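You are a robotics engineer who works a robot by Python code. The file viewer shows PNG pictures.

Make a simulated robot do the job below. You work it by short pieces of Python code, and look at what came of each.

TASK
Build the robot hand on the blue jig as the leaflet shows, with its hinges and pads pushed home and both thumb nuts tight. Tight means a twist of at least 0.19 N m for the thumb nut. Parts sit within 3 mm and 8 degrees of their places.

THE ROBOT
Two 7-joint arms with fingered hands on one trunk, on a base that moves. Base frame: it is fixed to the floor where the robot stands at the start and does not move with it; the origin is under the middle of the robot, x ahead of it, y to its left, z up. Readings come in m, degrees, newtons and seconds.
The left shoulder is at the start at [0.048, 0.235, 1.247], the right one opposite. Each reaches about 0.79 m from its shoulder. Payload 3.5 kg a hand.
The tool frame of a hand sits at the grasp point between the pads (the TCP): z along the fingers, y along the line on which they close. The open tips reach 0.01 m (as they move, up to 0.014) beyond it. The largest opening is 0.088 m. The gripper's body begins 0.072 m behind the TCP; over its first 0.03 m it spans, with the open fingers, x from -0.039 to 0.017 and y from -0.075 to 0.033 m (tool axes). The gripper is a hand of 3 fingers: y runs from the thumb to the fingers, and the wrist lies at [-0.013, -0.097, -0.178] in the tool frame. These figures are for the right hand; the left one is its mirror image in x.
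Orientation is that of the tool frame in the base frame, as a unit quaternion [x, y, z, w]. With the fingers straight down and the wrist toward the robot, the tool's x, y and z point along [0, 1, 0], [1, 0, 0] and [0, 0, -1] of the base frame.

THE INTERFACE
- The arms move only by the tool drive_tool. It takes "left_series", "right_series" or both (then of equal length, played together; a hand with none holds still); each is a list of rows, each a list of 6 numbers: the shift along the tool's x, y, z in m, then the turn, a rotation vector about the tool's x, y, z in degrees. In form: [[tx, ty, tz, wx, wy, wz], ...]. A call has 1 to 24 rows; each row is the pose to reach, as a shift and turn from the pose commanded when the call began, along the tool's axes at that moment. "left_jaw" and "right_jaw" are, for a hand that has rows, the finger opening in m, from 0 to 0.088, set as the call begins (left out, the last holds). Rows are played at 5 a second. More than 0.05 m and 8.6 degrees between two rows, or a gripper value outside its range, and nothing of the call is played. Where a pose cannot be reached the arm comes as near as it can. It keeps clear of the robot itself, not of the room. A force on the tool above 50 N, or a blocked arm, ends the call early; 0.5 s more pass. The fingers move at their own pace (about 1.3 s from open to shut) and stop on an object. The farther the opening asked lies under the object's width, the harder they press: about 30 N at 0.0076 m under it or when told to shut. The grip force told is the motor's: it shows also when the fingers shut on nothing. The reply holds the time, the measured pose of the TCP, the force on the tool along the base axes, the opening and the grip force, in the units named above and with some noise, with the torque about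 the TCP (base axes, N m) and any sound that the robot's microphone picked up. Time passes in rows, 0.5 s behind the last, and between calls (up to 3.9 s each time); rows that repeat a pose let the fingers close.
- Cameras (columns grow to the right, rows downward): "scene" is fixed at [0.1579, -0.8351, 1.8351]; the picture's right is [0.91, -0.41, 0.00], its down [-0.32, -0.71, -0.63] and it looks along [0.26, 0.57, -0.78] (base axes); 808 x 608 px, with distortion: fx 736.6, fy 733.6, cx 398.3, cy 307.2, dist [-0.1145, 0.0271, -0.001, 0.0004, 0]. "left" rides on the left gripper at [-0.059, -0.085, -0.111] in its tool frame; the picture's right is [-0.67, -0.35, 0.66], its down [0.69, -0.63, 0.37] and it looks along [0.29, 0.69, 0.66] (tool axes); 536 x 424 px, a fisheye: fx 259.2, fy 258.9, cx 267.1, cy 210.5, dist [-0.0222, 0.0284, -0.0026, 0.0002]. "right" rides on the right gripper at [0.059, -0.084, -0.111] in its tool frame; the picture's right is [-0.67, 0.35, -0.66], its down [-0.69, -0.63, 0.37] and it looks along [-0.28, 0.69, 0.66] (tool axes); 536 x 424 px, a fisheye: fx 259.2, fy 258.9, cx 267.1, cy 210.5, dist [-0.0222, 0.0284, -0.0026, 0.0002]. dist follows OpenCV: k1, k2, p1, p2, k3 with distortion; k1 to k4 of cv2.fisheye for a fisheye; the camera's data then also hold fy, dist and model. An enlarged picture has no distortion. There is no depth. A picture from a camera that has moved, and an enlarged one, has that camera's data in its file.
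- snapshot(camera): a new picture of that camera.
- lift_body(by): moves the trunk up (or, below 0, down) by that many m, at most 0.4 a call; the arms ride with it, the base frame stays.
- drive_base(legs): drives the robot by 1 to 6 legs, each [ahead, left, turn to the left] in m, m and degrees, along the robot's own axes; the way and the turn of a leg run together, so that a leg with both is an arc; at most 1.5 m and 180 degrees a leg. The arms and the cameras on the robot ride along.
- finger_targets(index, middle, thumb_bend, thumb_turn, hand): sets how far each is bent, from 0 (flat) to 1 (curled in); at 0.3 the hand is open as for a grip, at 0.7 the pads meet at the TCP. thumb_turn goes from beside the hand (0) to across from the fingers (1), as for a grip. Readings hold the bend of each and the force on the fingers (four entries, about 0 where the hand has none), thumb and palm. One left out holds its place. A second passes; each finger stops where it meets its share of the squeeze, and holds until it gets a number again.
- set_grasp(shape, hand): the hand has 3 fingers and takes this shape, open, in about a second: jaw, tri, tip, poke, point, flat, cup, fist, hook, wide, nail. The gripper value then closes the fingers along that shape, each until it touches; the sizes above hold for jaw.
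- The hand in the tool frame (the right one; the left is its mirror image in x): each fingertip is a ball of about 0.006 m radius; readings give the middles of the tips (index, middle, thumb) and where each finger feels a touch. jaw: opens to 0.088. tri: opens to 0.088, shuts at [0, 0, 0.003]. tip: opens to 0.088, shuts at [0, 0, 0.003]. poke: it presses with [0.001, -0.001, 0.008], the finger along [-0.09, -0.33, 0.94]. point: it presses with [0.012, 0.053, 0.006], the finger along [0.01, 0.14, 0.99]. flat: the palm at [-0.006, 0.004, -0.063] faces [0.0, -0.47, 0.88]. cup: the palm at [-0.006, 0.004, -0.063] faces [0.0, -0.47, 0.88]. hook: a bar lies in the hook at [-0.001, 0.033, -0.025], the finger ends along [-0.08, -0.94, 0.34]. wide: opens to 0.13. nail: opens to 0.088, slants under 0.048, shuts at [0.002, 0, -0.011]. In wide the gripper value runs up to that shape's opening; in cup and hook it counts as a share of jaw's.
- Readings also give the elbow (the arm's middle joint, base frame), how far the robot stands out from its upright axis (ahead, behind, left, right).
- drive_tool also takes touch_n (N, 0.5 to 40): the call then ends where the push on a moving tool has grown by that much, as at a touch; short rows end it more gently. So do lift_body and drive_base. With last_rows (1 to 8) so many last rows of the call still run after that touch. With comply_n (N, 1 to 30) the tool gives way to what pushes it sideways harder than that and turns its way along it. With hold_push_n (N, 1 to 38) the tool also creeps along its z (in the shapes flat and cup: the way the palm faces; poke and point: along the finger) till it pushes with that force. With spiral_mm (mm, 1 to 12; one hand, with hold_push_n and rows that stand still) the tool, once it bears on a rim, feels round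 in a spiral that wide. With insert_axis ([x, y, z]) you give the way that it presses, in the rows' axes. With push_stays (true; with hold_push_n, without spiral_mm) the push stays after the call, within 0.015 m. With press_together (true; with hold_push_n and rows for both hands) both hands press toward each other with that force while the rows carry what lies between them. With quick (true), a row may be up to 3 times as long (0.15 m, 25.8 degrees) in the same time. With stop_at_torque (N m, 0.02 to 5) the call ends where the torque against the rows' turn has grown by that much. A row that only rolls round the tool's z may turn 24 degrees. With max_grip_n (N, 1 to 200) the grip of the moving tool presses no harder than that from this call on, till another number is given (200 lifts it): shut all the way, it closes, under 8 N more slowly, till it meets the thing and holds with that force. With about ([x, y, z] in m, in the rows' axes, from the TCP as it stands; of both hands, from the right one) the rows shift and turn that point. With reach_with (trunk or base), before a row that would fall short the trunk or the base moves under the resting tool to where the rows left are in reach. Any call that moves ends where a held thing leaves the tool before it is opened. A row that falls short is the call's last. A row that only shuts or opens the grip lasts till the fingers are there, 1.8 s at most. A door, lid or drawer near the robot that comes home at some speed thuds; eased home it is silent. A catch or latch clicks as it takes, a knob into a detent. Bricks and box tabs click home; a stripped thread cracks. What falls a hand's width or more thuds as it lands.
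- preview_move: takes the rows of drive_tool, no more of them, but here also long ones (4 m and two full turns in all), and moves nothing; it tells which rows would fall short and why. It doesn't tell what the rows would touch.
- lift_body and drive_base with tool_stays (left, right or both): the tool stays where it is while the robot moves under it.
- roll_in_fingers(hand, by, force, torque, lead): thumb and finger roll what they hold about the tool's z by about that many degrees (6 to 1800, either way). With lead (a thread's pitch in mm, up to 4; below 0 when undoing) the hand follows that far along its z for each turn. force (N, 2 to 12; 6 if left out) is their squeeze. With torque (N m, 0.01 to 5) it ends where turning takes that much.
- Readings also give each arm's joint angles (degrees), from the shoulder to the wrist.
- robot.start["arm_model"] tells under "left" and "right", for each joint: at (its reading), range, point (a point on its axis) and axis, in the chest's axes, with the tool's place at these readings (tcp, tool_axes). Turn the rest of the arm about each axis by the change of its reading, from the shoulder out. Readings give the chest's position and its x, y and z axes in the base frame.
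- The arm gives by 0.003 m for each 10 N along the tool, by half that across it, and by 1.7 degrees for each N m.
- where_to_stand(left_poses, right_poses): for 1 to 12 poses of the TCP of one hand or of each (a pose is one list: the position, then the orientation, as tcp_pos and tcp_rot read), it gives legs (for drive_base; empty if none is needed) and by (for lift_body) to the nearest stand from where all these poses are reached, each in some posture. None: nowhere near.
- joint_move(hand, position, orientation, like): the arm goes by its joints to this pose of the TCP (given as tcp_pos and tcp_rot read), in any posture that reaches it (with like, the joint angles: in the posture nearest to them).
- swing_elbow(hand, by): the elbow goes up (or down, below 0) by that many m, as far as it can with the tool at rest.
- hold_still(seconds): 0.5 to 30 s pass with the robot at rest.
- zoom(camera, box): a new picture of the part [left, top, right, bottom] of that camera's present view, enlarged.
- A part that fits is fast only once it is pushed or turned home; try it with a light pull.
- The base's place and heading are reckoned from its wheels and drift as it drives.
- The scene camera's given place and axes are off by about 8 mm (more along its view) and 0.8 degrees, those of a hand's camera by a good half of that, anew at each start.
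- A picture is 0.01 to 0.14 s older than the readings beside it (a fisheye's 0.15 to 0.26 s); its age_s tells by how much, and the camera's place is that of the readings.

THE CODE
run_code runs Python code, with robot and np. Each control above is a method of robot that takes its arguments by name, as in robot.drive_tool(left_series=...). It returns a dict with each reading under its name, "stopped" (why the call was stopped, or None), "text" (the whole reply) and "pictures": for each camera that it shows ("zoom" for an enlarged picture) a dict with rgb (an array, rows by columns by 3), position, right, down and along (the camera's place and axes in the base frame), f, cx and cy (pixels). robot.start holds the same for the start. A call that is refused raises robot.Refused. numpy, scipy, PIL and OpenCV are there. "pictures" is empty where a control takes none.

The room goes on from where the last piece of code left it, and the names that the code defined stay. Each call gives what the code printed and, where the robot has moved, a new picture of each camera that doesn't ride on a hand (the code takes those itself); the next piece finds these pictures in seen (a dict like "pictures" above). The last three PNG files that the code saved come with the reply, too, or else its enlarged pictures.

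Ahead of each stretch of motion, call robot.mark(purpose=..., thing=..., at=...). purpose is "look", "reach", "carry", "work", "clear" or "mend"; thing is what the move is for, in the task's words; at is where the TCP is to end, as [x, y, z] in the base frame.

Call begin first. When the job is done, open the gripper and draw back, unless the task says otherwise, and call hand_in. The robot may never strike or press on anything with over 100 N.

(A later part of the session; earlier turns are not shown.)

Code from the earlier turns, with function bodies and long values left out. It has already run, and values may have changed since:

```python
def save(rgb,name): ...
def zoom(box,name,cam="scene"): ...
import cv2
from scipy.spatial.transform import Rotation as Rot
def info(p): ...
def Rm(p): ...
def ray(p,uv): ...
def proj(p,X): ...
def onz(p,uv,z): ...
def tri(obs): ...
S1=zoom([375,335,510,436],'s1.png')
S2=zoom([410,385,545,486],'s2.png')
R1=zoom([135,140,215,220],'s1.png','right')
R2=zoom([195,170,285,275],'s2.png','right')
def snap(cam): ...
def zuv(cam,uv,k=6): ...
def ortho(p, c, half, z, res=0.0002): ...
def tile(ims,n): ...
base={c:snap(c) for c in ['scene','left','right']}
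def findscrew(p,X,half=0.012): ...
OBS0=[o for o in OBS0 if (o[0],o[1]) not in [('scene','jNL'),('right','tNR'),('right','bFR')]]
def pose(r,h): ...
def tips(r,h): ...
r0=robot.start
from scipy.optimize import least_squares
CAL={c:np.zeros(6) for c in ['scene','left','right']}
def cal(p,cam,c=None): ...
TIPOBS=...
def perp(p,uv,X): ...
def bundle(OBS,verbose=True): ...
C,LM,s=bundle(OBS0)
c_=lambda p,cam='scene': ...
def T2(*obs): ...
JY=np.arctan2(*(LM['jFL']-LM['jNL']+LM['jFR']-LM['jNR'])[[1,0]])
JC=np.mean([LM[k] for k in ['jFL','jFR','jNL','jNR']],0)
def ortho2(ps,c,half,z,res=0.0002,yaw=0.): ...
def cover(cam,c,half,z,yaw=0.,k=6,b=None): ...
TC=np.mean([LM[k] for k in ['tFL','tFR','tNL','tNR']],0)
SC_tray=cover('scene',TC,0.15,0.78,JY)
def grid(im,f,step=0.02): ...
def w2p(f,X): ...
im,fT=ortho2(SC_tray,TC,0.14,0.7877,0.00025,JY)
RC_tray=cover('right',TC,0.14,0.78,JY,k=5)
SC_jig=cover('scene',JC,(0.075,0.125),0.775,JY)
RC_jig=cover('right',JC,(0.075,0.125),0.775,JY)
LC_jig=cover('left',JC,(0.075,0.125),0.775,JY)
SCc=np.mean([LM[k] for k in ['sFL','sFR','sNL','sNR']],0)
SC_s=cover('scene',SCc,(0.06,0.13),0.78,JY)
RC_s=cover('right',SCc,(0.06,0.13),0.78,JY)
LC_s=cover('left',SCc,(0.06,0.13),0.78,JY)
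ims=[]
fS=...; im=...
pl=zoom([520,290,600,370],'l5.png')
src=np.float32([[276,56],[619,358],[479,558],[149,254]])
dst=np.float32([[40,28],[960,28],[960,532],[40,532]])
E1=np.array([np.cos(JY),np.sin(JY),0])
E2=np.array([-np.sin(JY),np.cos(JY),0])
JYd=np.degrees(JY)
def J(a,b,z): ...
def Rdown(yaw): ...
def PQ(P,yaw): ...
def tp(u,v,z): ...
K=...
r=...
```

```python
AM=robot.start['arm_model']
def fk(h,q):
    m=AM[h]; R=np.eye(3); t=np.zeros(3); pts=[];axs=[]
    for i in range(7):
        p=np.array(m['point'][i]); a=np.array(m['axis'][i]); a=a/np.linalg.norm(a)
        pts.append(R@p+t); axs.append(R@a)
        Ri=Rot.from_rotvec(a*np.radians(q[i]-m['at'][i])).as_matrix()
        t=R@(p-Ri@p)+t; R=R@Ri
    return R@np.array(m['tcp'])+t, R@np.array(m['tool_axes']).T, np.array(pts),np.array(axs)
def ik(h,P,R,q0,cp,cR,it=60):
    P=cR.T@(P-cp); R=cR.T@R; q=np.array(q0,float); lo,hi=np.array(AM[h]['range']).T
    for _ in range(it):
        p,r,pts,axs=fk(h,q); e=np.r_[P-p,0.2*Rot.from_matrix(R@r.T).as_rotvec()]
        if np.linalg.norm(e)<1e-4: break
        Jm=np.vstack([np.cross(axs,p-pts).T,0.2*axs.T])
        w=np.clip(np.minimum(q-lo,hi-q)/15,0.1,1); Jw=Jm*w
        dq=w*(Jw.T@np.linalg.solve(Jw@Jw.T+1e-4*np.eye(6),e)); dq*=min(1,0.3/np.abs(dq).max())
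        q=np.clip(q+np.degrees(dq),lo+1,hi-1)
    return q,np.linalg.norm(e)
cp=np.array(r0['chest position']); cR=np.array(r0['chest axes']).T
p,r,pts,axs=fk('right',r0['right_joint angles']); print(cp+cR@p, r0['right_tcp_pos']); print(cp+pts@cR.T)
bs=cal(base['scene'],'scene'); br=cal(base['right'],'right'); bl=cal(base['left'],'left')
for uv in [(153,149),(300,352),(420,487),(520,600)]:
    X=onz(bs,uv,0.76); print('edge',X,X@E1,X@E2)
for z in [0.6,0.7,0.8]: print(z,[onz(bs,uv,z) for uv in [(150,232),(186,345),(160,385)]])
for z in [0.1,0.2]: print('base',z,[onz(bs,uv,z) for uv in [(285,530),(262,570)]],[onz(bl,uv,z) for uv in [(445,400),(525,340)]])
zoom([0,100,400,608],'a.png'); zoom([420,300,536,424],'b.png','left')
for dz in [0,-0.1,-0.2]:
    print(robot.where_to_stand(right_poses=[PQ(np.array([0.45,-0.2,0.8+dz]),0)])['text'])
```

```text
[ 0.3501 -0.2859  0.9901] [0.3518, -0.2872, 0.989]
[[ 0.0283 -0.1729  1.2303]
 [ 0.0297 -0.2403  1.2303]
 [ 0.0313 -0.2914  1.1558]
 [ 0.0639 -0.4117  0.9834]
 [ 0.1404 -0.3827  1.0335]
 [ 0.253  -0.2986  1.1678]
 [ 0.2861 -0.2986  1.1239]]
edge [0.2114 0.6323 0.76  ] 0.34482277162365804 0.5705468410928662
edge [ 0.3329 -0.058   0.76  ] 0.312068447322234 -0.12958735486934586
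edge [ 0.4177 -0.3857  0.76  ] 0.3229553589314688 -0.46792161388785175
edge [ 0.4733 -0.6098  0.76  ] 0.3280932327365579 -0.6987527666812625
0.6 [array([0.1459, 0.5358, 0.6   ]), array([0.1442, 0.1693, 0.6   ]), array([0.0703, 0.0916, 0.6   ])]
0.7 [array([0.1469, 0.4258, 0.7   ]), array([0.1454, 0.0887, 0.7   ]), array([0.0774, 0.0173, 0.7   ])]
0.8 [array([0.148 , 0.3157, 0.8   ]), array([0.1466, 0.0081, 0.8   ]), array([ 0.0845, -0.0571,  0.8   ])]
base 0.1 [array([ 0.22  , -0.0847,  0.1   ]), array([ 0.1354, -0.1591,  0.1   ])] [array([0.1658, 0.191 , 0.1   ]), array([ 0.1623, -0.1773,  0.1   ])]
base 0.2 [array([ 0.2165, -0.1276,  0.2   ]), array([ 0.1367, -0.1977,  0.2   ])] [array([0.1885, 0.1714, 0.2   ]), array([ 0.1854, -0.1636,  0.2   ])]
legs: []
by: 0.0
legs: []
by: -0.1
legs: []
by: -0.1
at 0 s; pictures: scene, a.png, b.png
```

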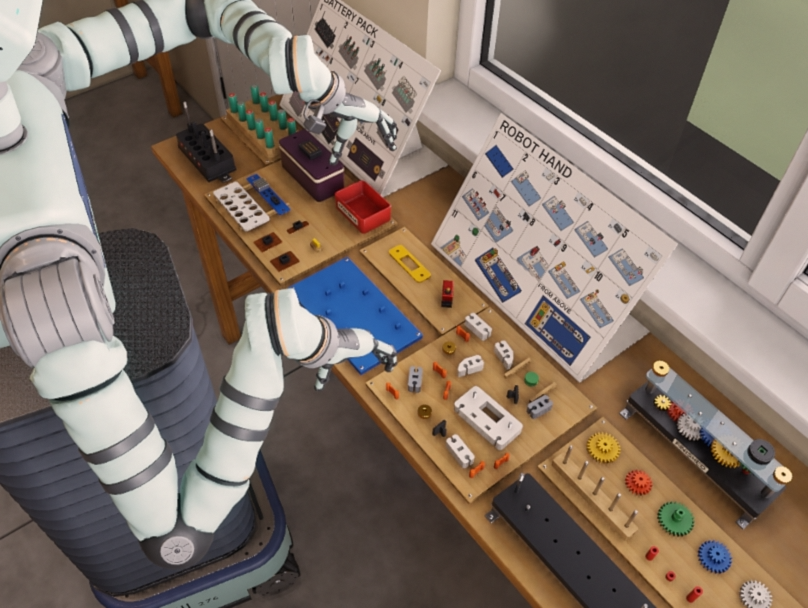

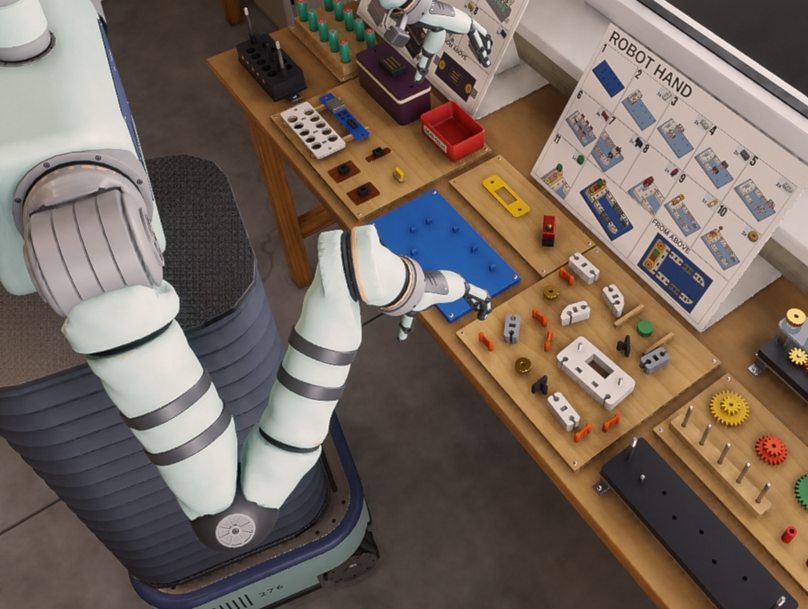

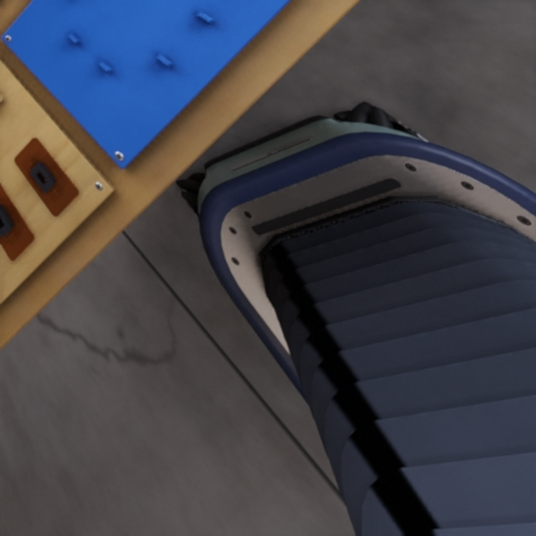

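```python
def chest(x,y,hd,dz,pitch=3.5):
    Rz=Rot.from_euler('z',hd,degrees=True).as_matrix(); return np.array([x,y,0])+Rz@np.array([-0.010,0,1.2315+dz]), Rz@Rot.from_euler('y',pitch,degrees=True).as_matrix()
def walk(h,q,P0,y0,P1,y1,cp,cR,n=8):
    worst=0
    for t in np.linspace(0,1,n+1)[1:]:
        q,e=ik(h,P0+(P1-P0)*t,Rdown(y0+(y1-y0)*t),q,cp,cR,25); worst=max(worst,e)
    return q,e
lo,hi=np.array(AM['right']['range']).T
K['servoJ']=(J(0,88,.81),90); K['clampJ']=(J(0,88,.80),90); K['h6']=(tp(987,966,.785),93); K['h3']=(tp(406,735,.785),-50.5)
for (a,b,hd,dz) in [(0.11,-0.10,12.7,-0.12),(0.11,-0.10,12.7,-0.2),(0.11,-0.2,12.7,-0.15),(0.11,-0.05,12.7,-0.15),(0.11,-0.15,12.7,-0.15),(0.11,-0.15,25,-0.15)]:
    X=a*E1+b*E2; cp,cR=chest(X[0],X[1],hd,dz)
    P0=cp+cR@np.array(AM['right']['tcp']); P1=J(0,-150,0.85)
    q0,e=walk('right',AM['right']['at'],P0,hd,P1,JYd,cp,cR)
    print((a,b,hd,dz),X,q0.round(0))
    out=[]
    for k,(P,y) in K.items():
        q,e=walk('right',q0,P1,JYd,P,y+JYd,cp,cR); out.append(f"{k}:{'X%.0f'%(e*1000) if e>5e-4 else int(np.minimum(q-lo,hi-q).min())}")
    print('   ',' '.join(out))
```

```text
(0.11, -0.1, 12.7, -0.12) [ 0.1292 -0.0735  0.    ] [  -1.  -21.  -10.  143.   24. -129.   34.]
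    palm:5 palmJ:2 w1:4 g1:1 g2:1 tipA:5 tipB:1 tipB2:1 tipBJ2:1 tipBJ:1 farJ:1 nearJ:1 h5:1 h4:X27 spool:10 servo:1 clamp:2 servoJ:1 clampJ:2 h6:6 h3:1
(0.11, -0.1, 12.7, -0.2) [ 0.1292 -0.0735  0.    ] [  39.   46.  -31.  143.  113. -163.  144.]
    palm:10 palmJ:1 w1:29 g1:X42 g2:1 tipA:28 tipB:X71 tipB2:1 tipBJ2:1 tipBJ:X38 farJ:1 nearJ:X8 h5:1 h4:X84 spool:32 servo:1 clamp:32 servoJ:1 clampJ:1 h6:1 h3:X25
(0.11, -0.2, 12.7, -0.15) [ 0.1512 -0.171   0.    ] [   5.  -20.  -31.  138.   19. -141.   60.]
    palm:9 palmJ:4 w1:9 g1:3 g2:1 tipA:10 tipB:X84 tipB2:2 tipBJ2:1 tipBJ:8 farJ:1 nearJ:1 h5:1 h4:X11 spool:15 servo:1 clamp:2 servoJ:3 clampJ:3 h6:1 h3:3
(0.11, -0.05, 12.7, -0.15) [ 0.1183 -0.0247  0.    ] [   9.    1.   -1.  143.   72. -163.   76.]
    palm:21 palmJ:12 w1:32 g1:3 g2:7 tipA:33 tipB:5 tipB2:26 tipBJ2:1 tipBJ:X25 farJ:10 nearJ:1 h5:12 h4:X51 spool:40 servo:24 clamp:27 servoJ:8 clampJ:9 h6:18 h3:9
(0.11, -0.15, 12.7, -0.15) [ 0.1402 -0.1222  0.    ] [   3.  -22.  -21.  143.   21. -140.   48.]
    palm:1 palmJ:1 w1:1 g1:1 g2:1 tipA:2 tipB:X40 tipB2:1 tipBJ2:1 tipBJ:2 farJ:1 nearJ:1 h5:1 h4:X40 spool:3 servo:1 clamp:1 servoJ:1 clampJ:1 h6:1 h3:1
(0.11, -0.15, 25, -0.15) [ 0.1402 -0.1222  0.    ] [  -1.  -22.  -15.  143.   18. -141.   48.]
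    palm:4 palmJ:1 w1:1 g1:1 g2:30 tipA:1 tipB:X22 tipB2:25 tipBJ2:1 tipBJ:1 farJ:1 nearJ:1 h5:23 h4:X98 spool:19 servo:1 clamp:1 servoJ:1 clampJ:1 h6:1 h3:1
at 0 s; pictures: none, as the robot has not moved
```

```python
def ik(h,P,R,q0,cp,cR,it=60,ns=True):
    P=cR.T@(P-cp); R=cR.T@R; q=np.array(q0,float); lo,hi=np.array(AM[h]['range']).T
    for k in range(it):
        p,r,pts,axs=fk(h,q); e=np.r_[P-p,0.2*Rot.from_matrix(R@r.T).as_rotvec()]
        Jm=np.vstack([np.cross(axs,p-pts).T,0.2*axs.T])
        Ji=Jm.T@np.linalg.inv(Jm@Jm.T+1e-4*np.eye(6)); dq=Ji@e
        if ns and k<it-4:
            g=np.exp(-(q-lo)/15)-np.exp(-(hi-q)/15); n=np.linalg.svd(Jm)[2][-1]; dq=dq+n*np.clip((n@g)*0.6,-.06,.06)
        dq*=min(1,0.3/(np.abs(dq).max()+1e-9)); q=np.clip(q+np.degrees(dq),lo+1,hi-1)
    return q,np.linalg.norm(e)
def walk(h,q,P0,y0,P1,y1,cp,cR,n=6):
    for t in np.linspace(0,1,n+1)[1:]: q,e=ik(h,P0+(P1-P0)*t,Rdown(y0+(y1-y0)*t),q,cp,cR,10)
    return q,e
import time; t0=time.time()
for (a,b,hd,dz) in [(0.0,0.0,0,-0.15),(0.06,-0.02,12.7,-0.12),(0.06,-0.08,12.7,-0.12),(0.09,-0.02,12.7,-0.08),(0.09,-0.08,12.7,-0.08),(0.04,-0.05,12.7,-0.18),(0.11,-0.03,12.7,-0.05)]:
    X=a*E1+b*E2; cp,cR=chest(X[0],X[1],hd,dz)
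    P0=cp+cR@np.array(AM['right']['tcp']); P1=J(60,-200,0.85)
    q0,e=walk('right',AM['right']['at'],P0,hd,P1,JYd,cp,cR)
    print((a,b,hd,dz),X,q0.round(0))
    out=[]
    for k,(P,y) in K.items():
        q,e=walk('right',q0,P1,JYd,P,y+JYd,cp,cR); m=np.minimum(q-lo,hi-q); out.append(f"{k}:{'X%.0f'%(e*1000) if e>5e-4 else '%d(j%d,e%d)'%(m.min(),m.argmin()+1,q[3])}")
    print('   ',' '.join(out))
print(time.time()-t0)
```

```text
(0.0, 0.0, 0, -0.15) [0. 0. 0.] [ 44.  39. -25.  98.  69. -97.  56.]
    palm:61(j4,e82) palmJ:41(j2,e78) w1:51(j2,e62) g1:35(j4,e108) g2:X76 tipA:54(j2,e59) tipB:18(j7,e40) tipB2:36(j4,e38) tipBJ2:8(j5,e67) tipBJ:22(j4,e121) farJ:40(j2,e94) nearJ:30(j4,e113) h5:X22 h4:24(j4,e119) spool:42(j4,e44) servo:33(j2,e46) clamp:31(j2,e54) servoJ:41(j2,e80) clampJ:40(j2,e79) h6:29(j6,e33) h3:42(j6,e98)
(0.06, -0.02, 12.7, -0.12) [ 0.0629 -0.0064  0.    ] [  17.   50.  -11.  124.   67. -102.   68.]
    palm:37(j4,e106) palmJ:39(j4,e104) w1:48(j4,e95) g1:15(j4,e128) g2:9(j4,e11) tipA:50(j4,e93) tipB:15(j6,e84) tipB2:49(j5,e82) tipBJ2:19(j5,e98) tipBJ:5(j4,e138) farJ:29(j4,e114) nearJ:15(j4,e128) h5:26(j5,e61) h4:6(j4,e137) spool:59(j4,e84) servo:40(j6,e85) clamp:45(j2,e87) servoJ:37(j4,e106) clampJ:38(j4,e105) h6:23(j5,e74) h3:22(j4,e121)
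(0.06, -0.08, 12.7, -0.12) [ 0.0761 -0.0649  0.    ] [  24.   47.  -21.  126.   65. -109.   80.]
    palm:29(j4,e114) palmJ:44(j4,e99) w1:47(j4,e96) g1:16(j4,e127) g2:40(j5,e47) tipA:47(j4,e96) tipB:6(j2,e82) tipB2:54(j5,e88) tipBJ2:20(j5,e94) tipBJ:8(j4,e135) farJ:37(j4,e106) nearJ:24(j4,e119) h5:28(j5,e76) h4:3(j4,e140) spool:52(j4,e91) servo:38(j6,e79) clamp:39(j2,e80) servoJ:43(j4,e100) clampJ:44(j4,e99) h6:27(j5,e87) h3:18(j6,e121)
(0.09, -0.02, 12.7, -0.08) [0.0922 0.0002 0.    ] [  7.  46. -10. 126.  59. -97.  63.]
    palm:36(j4,e107) palmJ:37(j4,e106) w1:45(j4,e98) g1:15(j4,e128) g2:30(j4,e32) tipA:47(j4,e96) tipB:12(j2,e87) tipB2:51(j5,e85) tipBJ2:27(j5,e101) tipBJ:6(j4,e137) farJ:29(j4,e114) nearJ:16(j4,e127) h5:29(j5,e64) h4:7(j4,e136) spool:56(j4,e87) servo:41(j2,e88) clamp:43(j2,e90) servoJ:34(j4,e109) clampJ:35(j4,e108) h6:27(j5,e76) h3:22(j4,e121)
(0.09, -0.08, 12.7, -0.08) [ 0.1053 -0.0583  0.    ] [  14.   42.  -20.  129.   55. -105.   75.]
    palm:29(j4,e114) palmJ:43(j4,e100) w1:44(j4,e99) g1:16(j4,e127) g2:39(j5,e53) tipA:44(j4,e99) tipB:5(j2,e86) tipB2:52(j4,e91) tipBJ2:28(j5,e97) tipBJ:10(j4,e133) farJ:35(j2,e106) nearJ:25(j4,e118) h5:30(j5,e78) h4:5(j4,e138) spool:50(j4,e93) servo:35(j2,e83) clamp:37(j2,e82) servoJ:40(j4,e103) clampJ:42(j4,e101) h6:30(j5,e89) h3:21(j4,e122)
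(0.04, -0.05, 12.7, -0.18) [ 0.05 -0.04  0.  ] [  31.   56.  -18.  124.   78. -110.   81.]
    palm:32(j4,e111) palmJ:41(j4,e102) w1:47(j4,e96) g1:9(j7,e131) g2:32(j4,e34) tipA:48(j4,e95) tipB:X19 tipB2:47(j5,e85) tipBJ2:9(j5,e97) tipBJ:3(j4,e140) farJ:31(j4,e112) nearJ:16(j4,e127) h5:19(j5,e69) h4:1(j4,e142) spool:55(j4,e88) servo:35(j7,e82) clamp:46(j2,e84) servoJ:40(j4,e103) clampJ:41(j4,e102) h6:18(j5,e82) h3:16(j7,e123)
(0.11, -0.03, 12.7, -0.05) [ 0.1139 -0.0052  0.    ] [  2.  43. -12. 128.  52. -93.  62.]
    palm:36(j4,e107) palmJ:38(j4,e105) w1:44(j4,e99) g1:17(j4,e126) g2:37(j4,e39) tipA:46(j4,e97) tipB:12(j2,e88) tipB2:52(j5,e87) tipBJ2:33(j5,e101) tipBJ:9(j4,e134) farJ:31(j4,e112) nearJ:20(j4,e123) h5:30(j5,e67) h4:9(j4,e134) spool:54(j4,e89) servo:37(j2,e89) clamp:40(j2,e89) servoJ:35(j4,e108) clampJ:36(j4,e107) h6:30(j5,e78) h3:22(j4,e121)
2.343884229660034
at 0 s; pictures: none, as the robot has not moved
```

```python
from scipy.spatial.transform import Slerp
EPOCH=0; EP={0:np.zeros(3),1:np.zeros(3)}
def epT(e): return Rot.from_euler('z',e[2]).as_matrix(), np.array([e[0],e[1],0])
def cal(p,cam,c=None,e=None):
    c=CAL[cam] if c is None else c
    q=dict(p); R=Rm(p).T; U,_,Vt=np.linalg.svd(R); R=U@Vt
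    R2=R@Rot.from_rotvec(c[3:]).as_matrix(); P=np.array(p['position'])+R@c[:3]
    if cam!='scene' and p.get('ep',0):
        Rz,t=epT(EP[p['ep']] if e is None else e); P=Rz@P+t; R2=Rz@R2
    q['position']=P; q['right'],q['down'],q['along']=R2.T
    return q
def snap(cam):
    p=dict(robot.snapshot(camera=cam)['pictures'][cam]); p['ep']=EPOCH; return p
def zuv(cam,uv,k=6):
    W,H=(808,608) if cam=='scene' else (536,424)
    w=W/k; h=H/k
    if cam!='scene': w=h=W/k*0.8
    l=np.clip(uv[0]-w/2,0,W-w); t=np.clip(uv[1]-h/2,0,H-h)
    p=dict(robot.zoom(camera=cam,box=[int(l),int(t),int(l+w),int(t+h)])['pictures']['zoom']); p['ep']=EPOCH; return p
LAST=robot.start
def cur(h='right',r=None):
    r=r or LAST; P,R=pose(r,h); Rz,t=epT(EP[EPOCH]); return Rz@P+t,Rz@R
def yawof(R): return np.degrees(np.arctan2(R[1,1],R[0,1]))
def rep(r,h='right'):
    global LAST; LAST=r; P,R=cur(h,r)
    print(f"t={r['time']:.1f} P={P} yaw={yawof(R):.2f} z={R[:,2].round(3)} F={r[h+'_wrist_force']} T={r[h+'_wrist_torque']} w={r[h+'_width']} g={r[h+'_grip_force']} q={r[h+'_joint angles']} stop={r['stopped']}")
    for l in r['text'].split('\n'):
        if not any(l.startswith(k) for k in ['time','left_','right_','trunk','robot x','stands','chest']): print('  >',l)
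    return r
def relrow(P0,R0,P,R): return [float(v) for v in np.r_[R0.T@(P-P0),np.degrees(Rot.from_matrix(R0.T@R).as_rotvec())]]
def path(P0,R0,wps,R1=None,v=0.04,w=7.5,blend=0.03,rot=(0.,1.),n=None):
    # polyline with rounded corners, eased in and out; the turn runs over the share rot of the way
    pts=[np.array(P0)]+[np.array(p,float) for p in wps]; dense=[pts[0]]
    for i in range(1,len(pts)-1):
        a,b,c=pts[i-1],pts[i],pts[i+1]; la,lc=np.linalg.norm(b-a),np.linalg.norm(c-b)
        if la<1e-6 or lc<1e-6: continue
        s=b+(a-b)/la*min(blend,la/2); e=b+(c-b)/lc*min(blend,lc/2)
        for t in np.linspace(0,1,9): dense.append((1-t)**2*s+2*t*(1-t)*b+t*t*e)
    dense.append(pts[-1]); dense=np.array(dense); s=np.r_[0,np.cumsum(np.linalg.norm(np.diff(dense,axis=0),axis=1)+1e-9)]
    rv=Rot.from_matrix(R0.T@(R0 if R1 is None else R1)).as_rotvec()
    for N in ([n] if n else range(1,25)):
        t=np.arange(N+1)/N; u=0.6*(t*t*(3-2*t))+0.4*t
        Ps=np.stack([np.interp(u*s[-1],s,dense[:,k]) for k in range(3)],1); fr=np.clip((t-rot[0])/(rot[1]-rot[0]),0,1)
        if np.linalg.norm(np.diff(Ps,axis=0),axis=1).max()<=v and np.diff(fr).max()*np.degrees(np.linalg.norm(rv))<=w: break
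    return [relrow(P0,R0,Ps[i],R0@Rot.from_rotvec(rv*fr[i]).as_matrix()) for i in range(1,N+1)]
def mark(purpose,thing,at):
    Rz,t=epT(EP[EPOCH]); robot.mark(purpose=purpose,thing=thing,at=[round(float(a),4) for a in Rz.T@(np.array(at)-t)])
def go(wps,yaw=None,h='right',jaw=None,R1=None,hold=0,pk={},pre=False,**kw):
    P0,R0=cur(h); 
    if yaw is not None: R1=Rdown(yaw)
    rows=path(P0,R0,wps,R1,**pk); rows+=[rows[-1]]*hold
    if pre: print(len(rows),robot.preview_move(**{h+'_series':rows})['text']); return
    a={h+'_series':rows}
    if jaw is not None: a[h+'_jaw']=jaw
    return rep(robot.drive_tool(**a,**kw),h)
go([(0.37,0.25,1.04)],-62,'left',pre=True)
# predicted view of the jig from the parked left hand
Rl=Rdown(-62+12.7); Pl=np.array([0.094,-0.05,-0.08])+Rot.from_euler('z',12.7,degrees=True).apply([0.37,0.25,1.04])
P0,R0=pose(r0,'left'); b=dict(base['left']); A=Rl@R0.T
b.update(position=Pl+A@(b['position']-P0),right=A@b['right'],down=A@b['down'],along=A@b['along']); print(Pl,b['position'],proj(b,[LM[k] for k in ['jFL','jFR','jNR','jNL','sFL','tFR']]))
```

```text
9 every row is in reach
left fingertips at the last pose, as now bent (base frame): [[0.388, 0.205, 1.039], [0.4, 0.211, 1.038], [0.345, 0.295, 1.04]]
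[0.4    0.2752 0.96  ] [0.3013 0.2999 1.0697] [[324.8202 179.445 ]
 [310.2242  91.5848]
 [361.9851  63.2565]
 [400.6179 147.894 ]
 [257.064  209.6207]
 [262.7506  62.8762]]
at 0 s; pictures: scene
```

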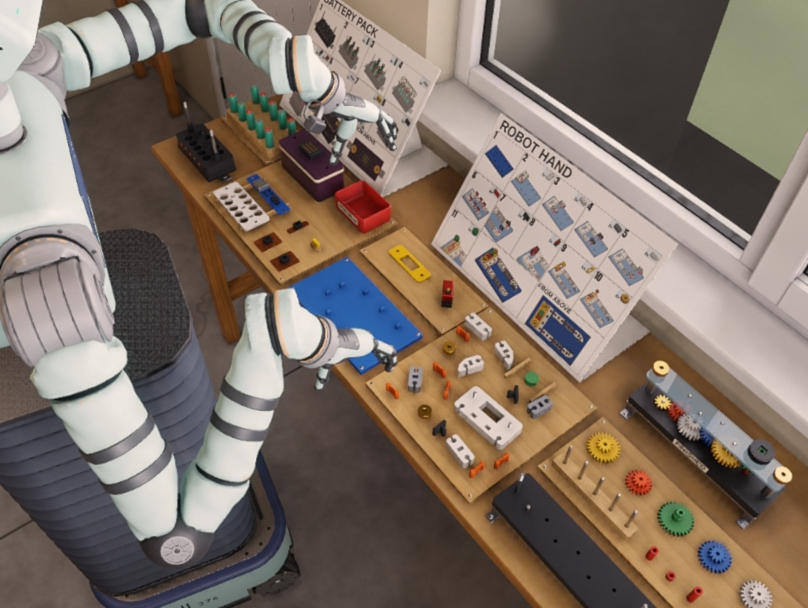

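```python
mark('clear','left hand out of the work area',(0.37,0.24,1.03))
r=go([(0.37,0.24,1.03)],-62,'left')
# one more calibration view from where the left hand now rests
def addscrews(cam,names=None,show=None,half=0.007,b=None,minel=25):
    b=cal(snap(cam),cam); H,W=b['rgb'].shape[:2]; out=[];ims=[]
    for nm in (names or LM):
        uv=proj(b,LM[nm])[0]; v=LM[nm]-b['position']
        if not(20<uv[0]<W-20 and 20<uv[1]<H-20) or v@b['along']<0.45*np.linalg.norm(v) or -v[2]<np.sin(np.radians(minel))*np.linalg.norm(v): continue
        z=zuv(cam,uv); uv2,im=findscrew(cal(z,cam),LM[nm],half)
        if uv2 is None: continue
        im=im.copy(); cv2.putText(im,cam[0]+nm,(2,10),0,0.35,(0,255,0)); ims.append(im); z.pop('rgb'); out.append((cam,nm,z,uv2))
    if show and ims: save(cv2.resize(tile(ims,8),None,fx=1.5,fy=1.5),show)
    return out
O1=addscrews('left',show='a.png',half=0.008)
mark('reach','palm',(0.50,-0.253,0.989))
r=rep(robot.drive_base(legs=[[0.088,-0.06,12.7]])); print(r['robot x, y, heading'],r['chest position'],r['stands out'])
```

```text
t=3.0 P=[0.3673 0.2402 1.0313] yaw=-61.76 z=[-0.003 -0.005 -1.   ] F=[-0.2, -0.4, -0.4] T=[0.04, -0.03, -0.01] w=0.0881 g=0.0 q=[33.2, 86.9, -33.2, 128.2, 112.1, -59.0, -0.4] stop=None
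  > left joints allow a turn about the tool's z of: [90.0, -50.0]
t=4.8 P=[ 0.5019 -0.2529  0.9881] yaw=12.50 z=[-0.003  0.003 -1.   ] F=[0.5, 0.1, 0.3] T=[0.04, 0.0, 0.0] w=0.0876 g=0.1 q=[3.9, 34.3, 3.9, 143.2, 74.4, -126.8, 70.9] stop=None
[0.097, -0.0498, 12.5] [0.0858, -0.0524, 1.2332] [0.416, 0.263, 0.595, 0.483]
at 5 s; pictures: scene, a.png
```

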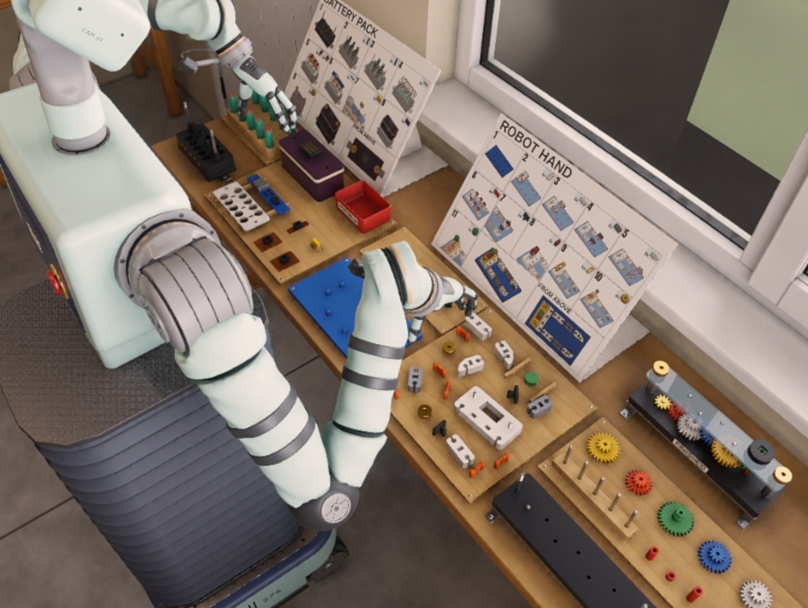

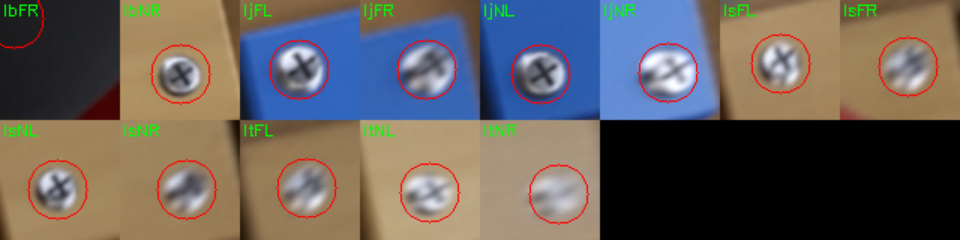

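```python
O1=[o for o in O1 if o[1] not in ('bFR','tNR')]
EPOCH=1
O2=addscrews('right',show='a.png',half=0.01)+addscrews('left',show='b.png',half=0.01)
mark('reach','palm',(0.502,-0.253,0.908))
r=rep(robot.lift_body(by=-0.08)); print(r['robot x, y, heading'],r['chest position'],r['chest axes'],r['stands out'],r['left_tcp_pos'])
O3=addscrews('right',show='c.png',half=0.01)
print([o[1] for o in O2],[o[1] for o in O3])
```

```text
t=6.3 P=[ 0.5036 -0.2524  0.8872] yaw=12.44 z=[-0.059 -0.006 -0.998] F=[-0.4, -0.7, 0.2] T=[-0.01, 0.0, 0.0] w=0.0876 g=0.0 q=[3.5, 46.6, 0.4, 144.3, 74.0, -116.6, 76.2] stop=None
[0.0968, -0.0497, 12.5] [0.1076, -0.0474, 1.151] [[0.9669, 0.2144, -0.1379], [-0.2165, 0.9763, -0.0001], [0.1346, 0.03, 0.9904]] [0.421, 0.263, 0.603, 0.535] [0.4026, 0.2649, 0.9531]
['bFR', 'gFL', 'gNL', 'jFL', 'jFR', 'jNR', 'sFL', 'sFR', 'sNL', 'sNR', 'tFL', 'tFR', 'tNL', 'tNR', 'bFR', 'bNR', 'gNL', 'jFL', 'jFR', 'jNL', 'jNR', 'sFL', 'sFR', 'sNL', 'sNR', 'tFL', 'tFR', 'tNL', 'tNR'] ['gFL', 'gNL', 'jFR', 'jNR', 'sFR', 'sNL', 'sNR', 'tFL', 'tFR', 'tNL']
at 6 s; pictures: scene, a.png, b.png, c.png
```

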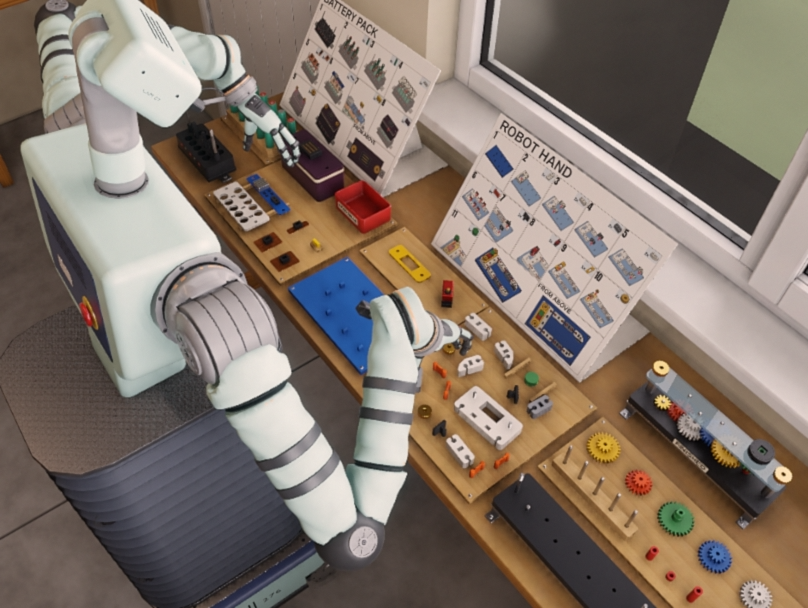

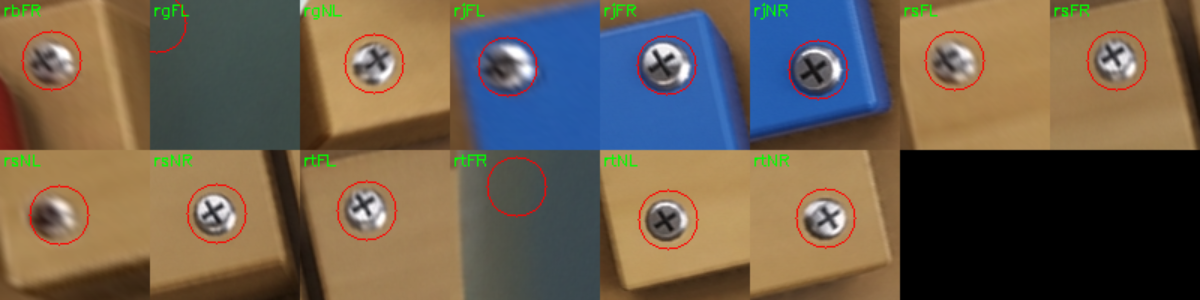

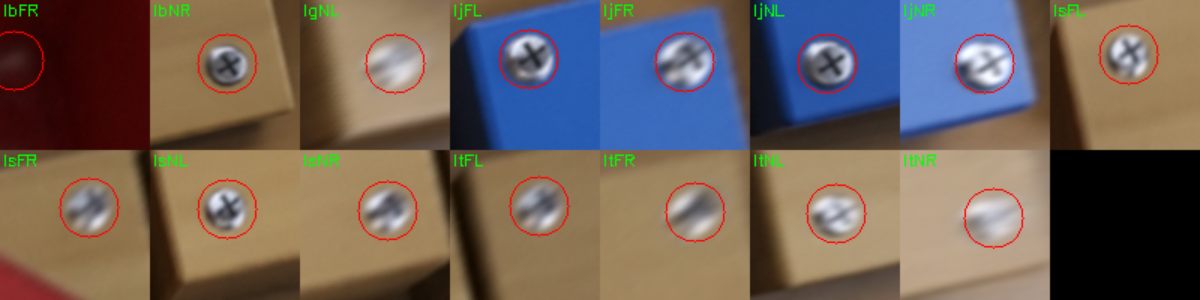

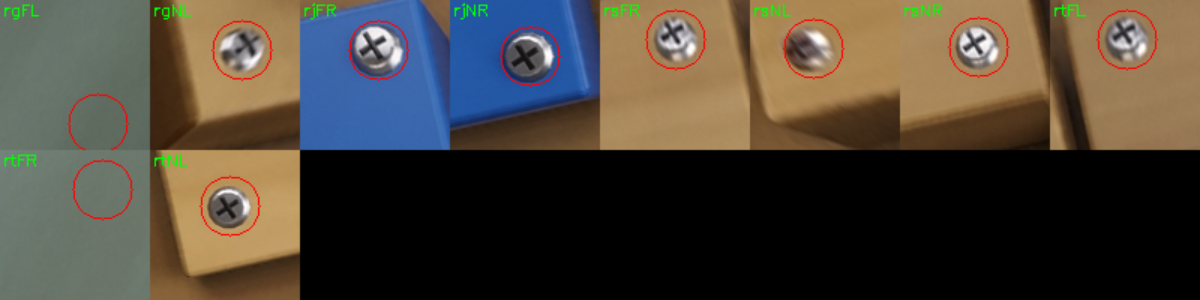

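```python
O2=[o for o in O2 if (o[0],o[1]) not in [('right','gFL'),('right','tFR'),('left','bFR'),('left','gNL'),('left','tNR')]]
O3=[o for o in O3 if o[1] not in ('gFL','tFR')]
O3+=[o for o in addscrews('left',show='b.png',half=0.01) if o[1]!='bFR']
for o in O3[:4]: print(o[2]['position'],o[2]['along'])
def bundle(OBS,verbose=True):
    names=sorted({o[1] for o in OBS}); planes=sorted({n[0] for n in names}); npl=len(planes)
    key=lambda o:(o[0],tuple(np.round(o[2]['position'],3)))
    views=[]; vi=[]
    for o in OBS:
        k=[i for i,v in enumerate(views) if v[0]==o[0] and np.linalg.norm(v[1]-o[2]['position'])<0.0015]
        if not k: views.append((o[0],np.array(o[2]['position']))); k=[len(views)-1]
        vi.append(k[0])
    nv=len(views); nl=len(names)
    x0=np.concatenate([CAL['scene'],CAL['left'],CAL['right'],EP[1],[np.mean([LM[n][2] for n in names if n[0]==p]) for p in planes]]+[LM[n][:2] for n in names]+[np.zeros(6*nv)])
    def prep(p,uv):
        o,d=ray(p,uv); R=Rm(p).T; dc=np.linalg.solve(R,d); U,_,Vt=np.linalg.svd(R); return o,U@Vt,dc/np.linalg.norm(dc)
    A=[prep(o[2],o[3]) for o in OBS]+[prep(t[1],t[3]) for t in TIPOBS]
    Pp=np.array([a[0] for a in A]); Rr=np.array([a[1] for a in A]); D=np.array([a[2] for a in A])
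    cams=['scene','left','right']; ci=np.array([cams.index(o[0]) for o in OBS]+[cams.index(t[0]) for t in TIPOBS])
    ep=np.array([o[0]!='scene' and o[2].get('ep',0)==1 for o in OBS]+[False]*len(TIPOBS)); li=np.array([names.index(o[1]) for o in OBS]); no=len(OBS)
    pi=np.array([planes.index(n[0]) for n in names]); TX=np.array([t[2] for t in TIPOBS]); sg=np.r_[np.full(no,0.0003),[t[4]*0.001 for t in TIPOBS]]
    vi=np.array(vi); vs=np.array([[1e-5]*6 if v[0]=='scene' else [0.0004]*3+[0.0012]*3 for v in views])
    def res(x):
        C=x[:18].reshape(3,6)[ci].copy(); V=x[21+npl+2*nl:].reshape(nv,6); C[:no]+=V[vi]
        L=np.c_[x[21+npl:21+npl+2*nl].reshape(nl,2),x[21:21+npl][pi]]
        o=Pp+np.einsum('nij,nj->ni',Rr,C[:,:3]); d=np.einsum('nij,nj->ni',Rr,Rot.from_rotvec(C[:,3:]).apply(D))
        Rz,t=epT(x[18:21]); o[ep]=o[ep]@Rz.T+t; d[ep]=d[ep]@Rz.T
        v=np.vstack([L[li],TX])-o; a=np.cross(d,[0.3,0.5,0.8]); a/=np.linalg.norm(a,axis=1,keepdims=True); b=np.cross(d,a)
        r=np.c_[(v*a).sum(1),(v*b).sum(1)]/sg[:,None]
        return np.r_[r.ravel(),x[:3]/.007,x[3:6]/.011,x[6:9]/.0035,x[9:12]/.006,x[12:15]/.0035,x[15:18]/.006,x[18:21]/.01,(V/vs).ravel()]
    s=least_squares(res,x0,loss='soft_l1',x_scale=0.001); x=s.x
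    sd=np.sqrt(np.diag(np.linalg.inv(s.jac.T@s.jac)))
    for i,c in enumerate(cams): CAL[c]=x[6*i:6*i+6].copy()
    EP[1]=x[18:21].copy()
    old=dict(LM)
    for i,n in enumerate(names): LM[n]=np.r_[x[21+npl+2*i:23+npl+2*i],x[21+planes.index(n[0])]]
    if verbose:
        for i,c in enumerate(cams): print(c,(CAL[c][:3]*1000).round(2),np.degrees(CAL[c][3:]).round(2),'sd',(sd[6*i:6*i+3]*1000).round(1),np.degrees(sd[6*i+3:6*i+6]).round(2))
        print('ep',EP[1][:2]*1000,np.degrees(EP[1][2]),'rms',np.sqrt(np.mean(s.fun[:2*no]**2))*0.3,'tips',s.fun[2*no:2*no+2*len(TIPOBS)].round(1),'zsd',sd[21:21+npl]*1000)
        rr=np.linalg.norm(s.fun[:2*no].reshape(-1,2),axis=1)*0.3; print('worst',[(OBS[i][0],OBS[i][1],i,round(rr[i],1)) for i in np.argsort(-rr)[:4]])
        V=x[21+npl+2*nl:].reshape(nv,6)
        for v,w in zip(views,V): print('  ',v[0],v[1],(w[:3]*1000).round(2),np.degrees(w[3:]).round(2))
        for n in ['jFL','jNR','tFR','tNL']: print(n,LM[n],((LM[n]-old[n])*1000).round(1))
    return s
OBS=OBS0+O1+O2+O3; s=bundle(OBS)
cp=np.array(LAST['chest position']); cR=np.array(LAST['chest axes']).T
P1=J(60,-200,0.85); q0,e=walk('right',LAST['right_joint angles'],cur()[0],12.7,P1,JYd,cp,cR); out=[]
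for k,(P,y) in K.items():
    q,e=walk('right',q0,P1,JYd,P,y+JYd,cp,cR); m=np.minimum(q-lo,hi-q); out.append(f"{k}:{'X%.0f'%(e*1000) if e>5e-4 else '%d(j%d,e%d)'%(m.min(),m.argmin()+1,q[3])}")
print(' '.join(out))
```

```text
[ 0.4156 -0.2124  1.0028] [ 0.6986 -0.1352 -0.7026]
[ 0.4156 -0.2124  1.0028] [ 0.6986 -0.1352 -0.7026]
[ 0.4156 -0.2124  1.0028] [ 0.6986 -0.1352 -0.7026]
[ 0.4156 -0.2124  1.0028] [ 0.6986 -0.1352 -0.7026]
scene [ 1.   -6.05 -3.34] [ 0.31  0.54 -0.74] sd [2.1 1.9 2.1] [0.08 0.09 0.1 ]
left [-1.48 -1.62 -1.13] [-0.26  0.34 -0.04] sd [0.6 0.6 1. ] [0.1  0.08 0.08]
right [ 4.47 -1.6   1.95] [ 0.16 -0.49  0.26] sd [0.6 0.6 1. ] [0.11 0.09 0.08]
ep [-2.0198 -0.0769] 0.08963178870291698 rms 0.8503385289057807 tips [-0.4  0.   0.3  0.1  0.  -0.2  0.1 -0.2  0.4  0.6 -0.1 -0.4  1.3  0.   0.1 -0.1  0.2  0.6 -0.  -0.3] zsd [0.8394 0.8764 0.7751 0.7958 0.8058]
worst [('left', 'sFR', np.int64(84), np.float64(11.3)), ('left', 'sFL', np.int64(83), np.float64(0.6)), ('right', 'sNL', np.int64(22), np.float64(0.3)), ('left', 'sFL', np.int64(34), np.float64(0.3))]
   scene [ 0.1579 -0.8351  1.8351] [0. 0. 0.] [-0.  0. -0.]
   right [ 0.2663 -0.2273  1.0991] [ 0.09 -0.19 -0.35] [ 0.09 -0.02  0.01]
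   left [ 0.4184 -0.0247  1.2039] [-0.21 -0.05 -1.39] [-0.    0.    0.03]
   left [0.2757 0.2874 1.1412] [-0.17 -0.    0.21] [-0.   -0.07 -0.  ]
   right [ 0.4055 -0.2124  1.0996] [0.2  0.24 0.97] [-0.03  0.06  0.01]
   left [0.3046 0.2902 1.1417] [ 0.27 -0.17 -0.27] [ 0.05  0.02 -0.01]
   right [ 0.4156 -0.2124  1.0028] [-1.07 -0.14 -0.09] [-0.01 -0.07 -0.01]
   left [0.3021 0.2902 1.0636] [0.05 0.32 2.12] [-0.07  0.04 -0.02]
jFL [0.4908 0.1098 0.7733] [-0.2  0.3  0.5]
jNR [ 0.4188 -0.1419  0.7733] [0.1 0.3 0.5]
tFR [ 0.7475 -0.3742  0.7703] [-0.2  1.1  0.5]
tNL [ 0.4228 -0.1778  0.7703] [0.1 0.4 0.5]
palm:27(j4,e116) palmJ:38(j4,e105) w1:40(j4,e103) g1:13(j4,e130) g2:38(j5,e57) tipA:40(j4,e103) tipB:6(j2,e91) tipB2:49(j4,e94) tipBJ2:29(j5,e102) tipBJ:6(j4,e137) farJ:32(j4,e111) nearJ:21(j4,e122) h5:29(j5,e80) h4:2(j4,e141) spool:47(j4,e96) servo:36(j2,e88) clamp:39(j2,e88) servoJ:36(j4,e107) clampJ:37(j4,e106) h6:29(j5,e90) h3:18(j4,e125)
at 6 s; pictures: b.png
```

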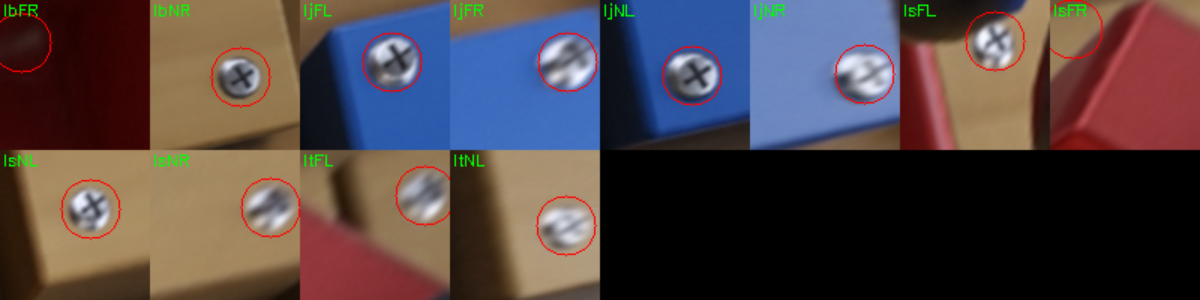

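```python
OBS=[o for i,o in enumerate(OBS) if i not in (83,84)]; s=bundle(OBS,False)
JY=np.arctan2(*(LM['jFL']-LM['jNL']+LM['jFR']-LM['jNR'])[[1,0]]); JC=np.mean([LM[k] for k in ['jFL','jFR','jNL','jNR']],0); JYd=np.degrees(JY)
E1=np.array([np.cos(JY),np.sin(JY),0]); E2=np.array([-np.sin(JY),np.cos(JY),0]); print(JC,JYd)
TC=np.mean([LM[k] for k in ['tFL','tFR','tNL','tNR']],0)
print('palm pocket',T2((S2,'scene',(457,95)),(R2,'right',(277,115))),T2((S2,'scene',(407,138)),(R2,'right',(267,162))),T2((S1,'scene',(224,238)),(R1,'right',(239,293))))
ZT=0.7883
def part_ortho(cam,P,yaw,half,z,res=0.0001):
    ps=cover(cam,P,half,z,np.radians(yaw)); im,f=ortho2(ps,P,half,z,res,np.radians(yaw)); return im,f
def ticks(im,res=0.0001,step=0.005):
    im=im.copy(); H,W=im.shape[:2]; s=step/res
    for i in range(-20,21):
        for j in range(-20,21): cv2.circle(im,(int(round(W/2-.5+i*s)),int(round(H/2-.5+j*s))),1,(0,255,255) if (i or j) else (255,0,0),-1)
    return im
ims=[]
for uv,y in [((112,203),2),((415,209),-11),((342,477),-107.5),((204,859),-42.7)]:
    ims.append(ticks(part_ortho('scene',tp(*uv,ZT),y+JYd,(0.018,0.032),ZT)[0]))
save(tile(ims,2),'a.png')
save(ticks(part_ortho('scene',tp(735,655,ZT),5.6+JYd,(0.035,0.06),ZT)[0]),'b.png')
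save(snap('right')['rgb'],'c.png')
```

```text
[ 0.4547 -0.0159  0.7731] 12.77961187230537
palm pocket (array([ 0.5819, -0.2999,  0.7876]), [0.6, 0.6]) (array([ 0.5621, -0.3067,  0.7878]), [0.4, 0.4]) (array([ 0.4895, -0.2012,  0.7881]), [0.4, 0.4])
at 6 s; pictures: a.png, b.png, c.png
```

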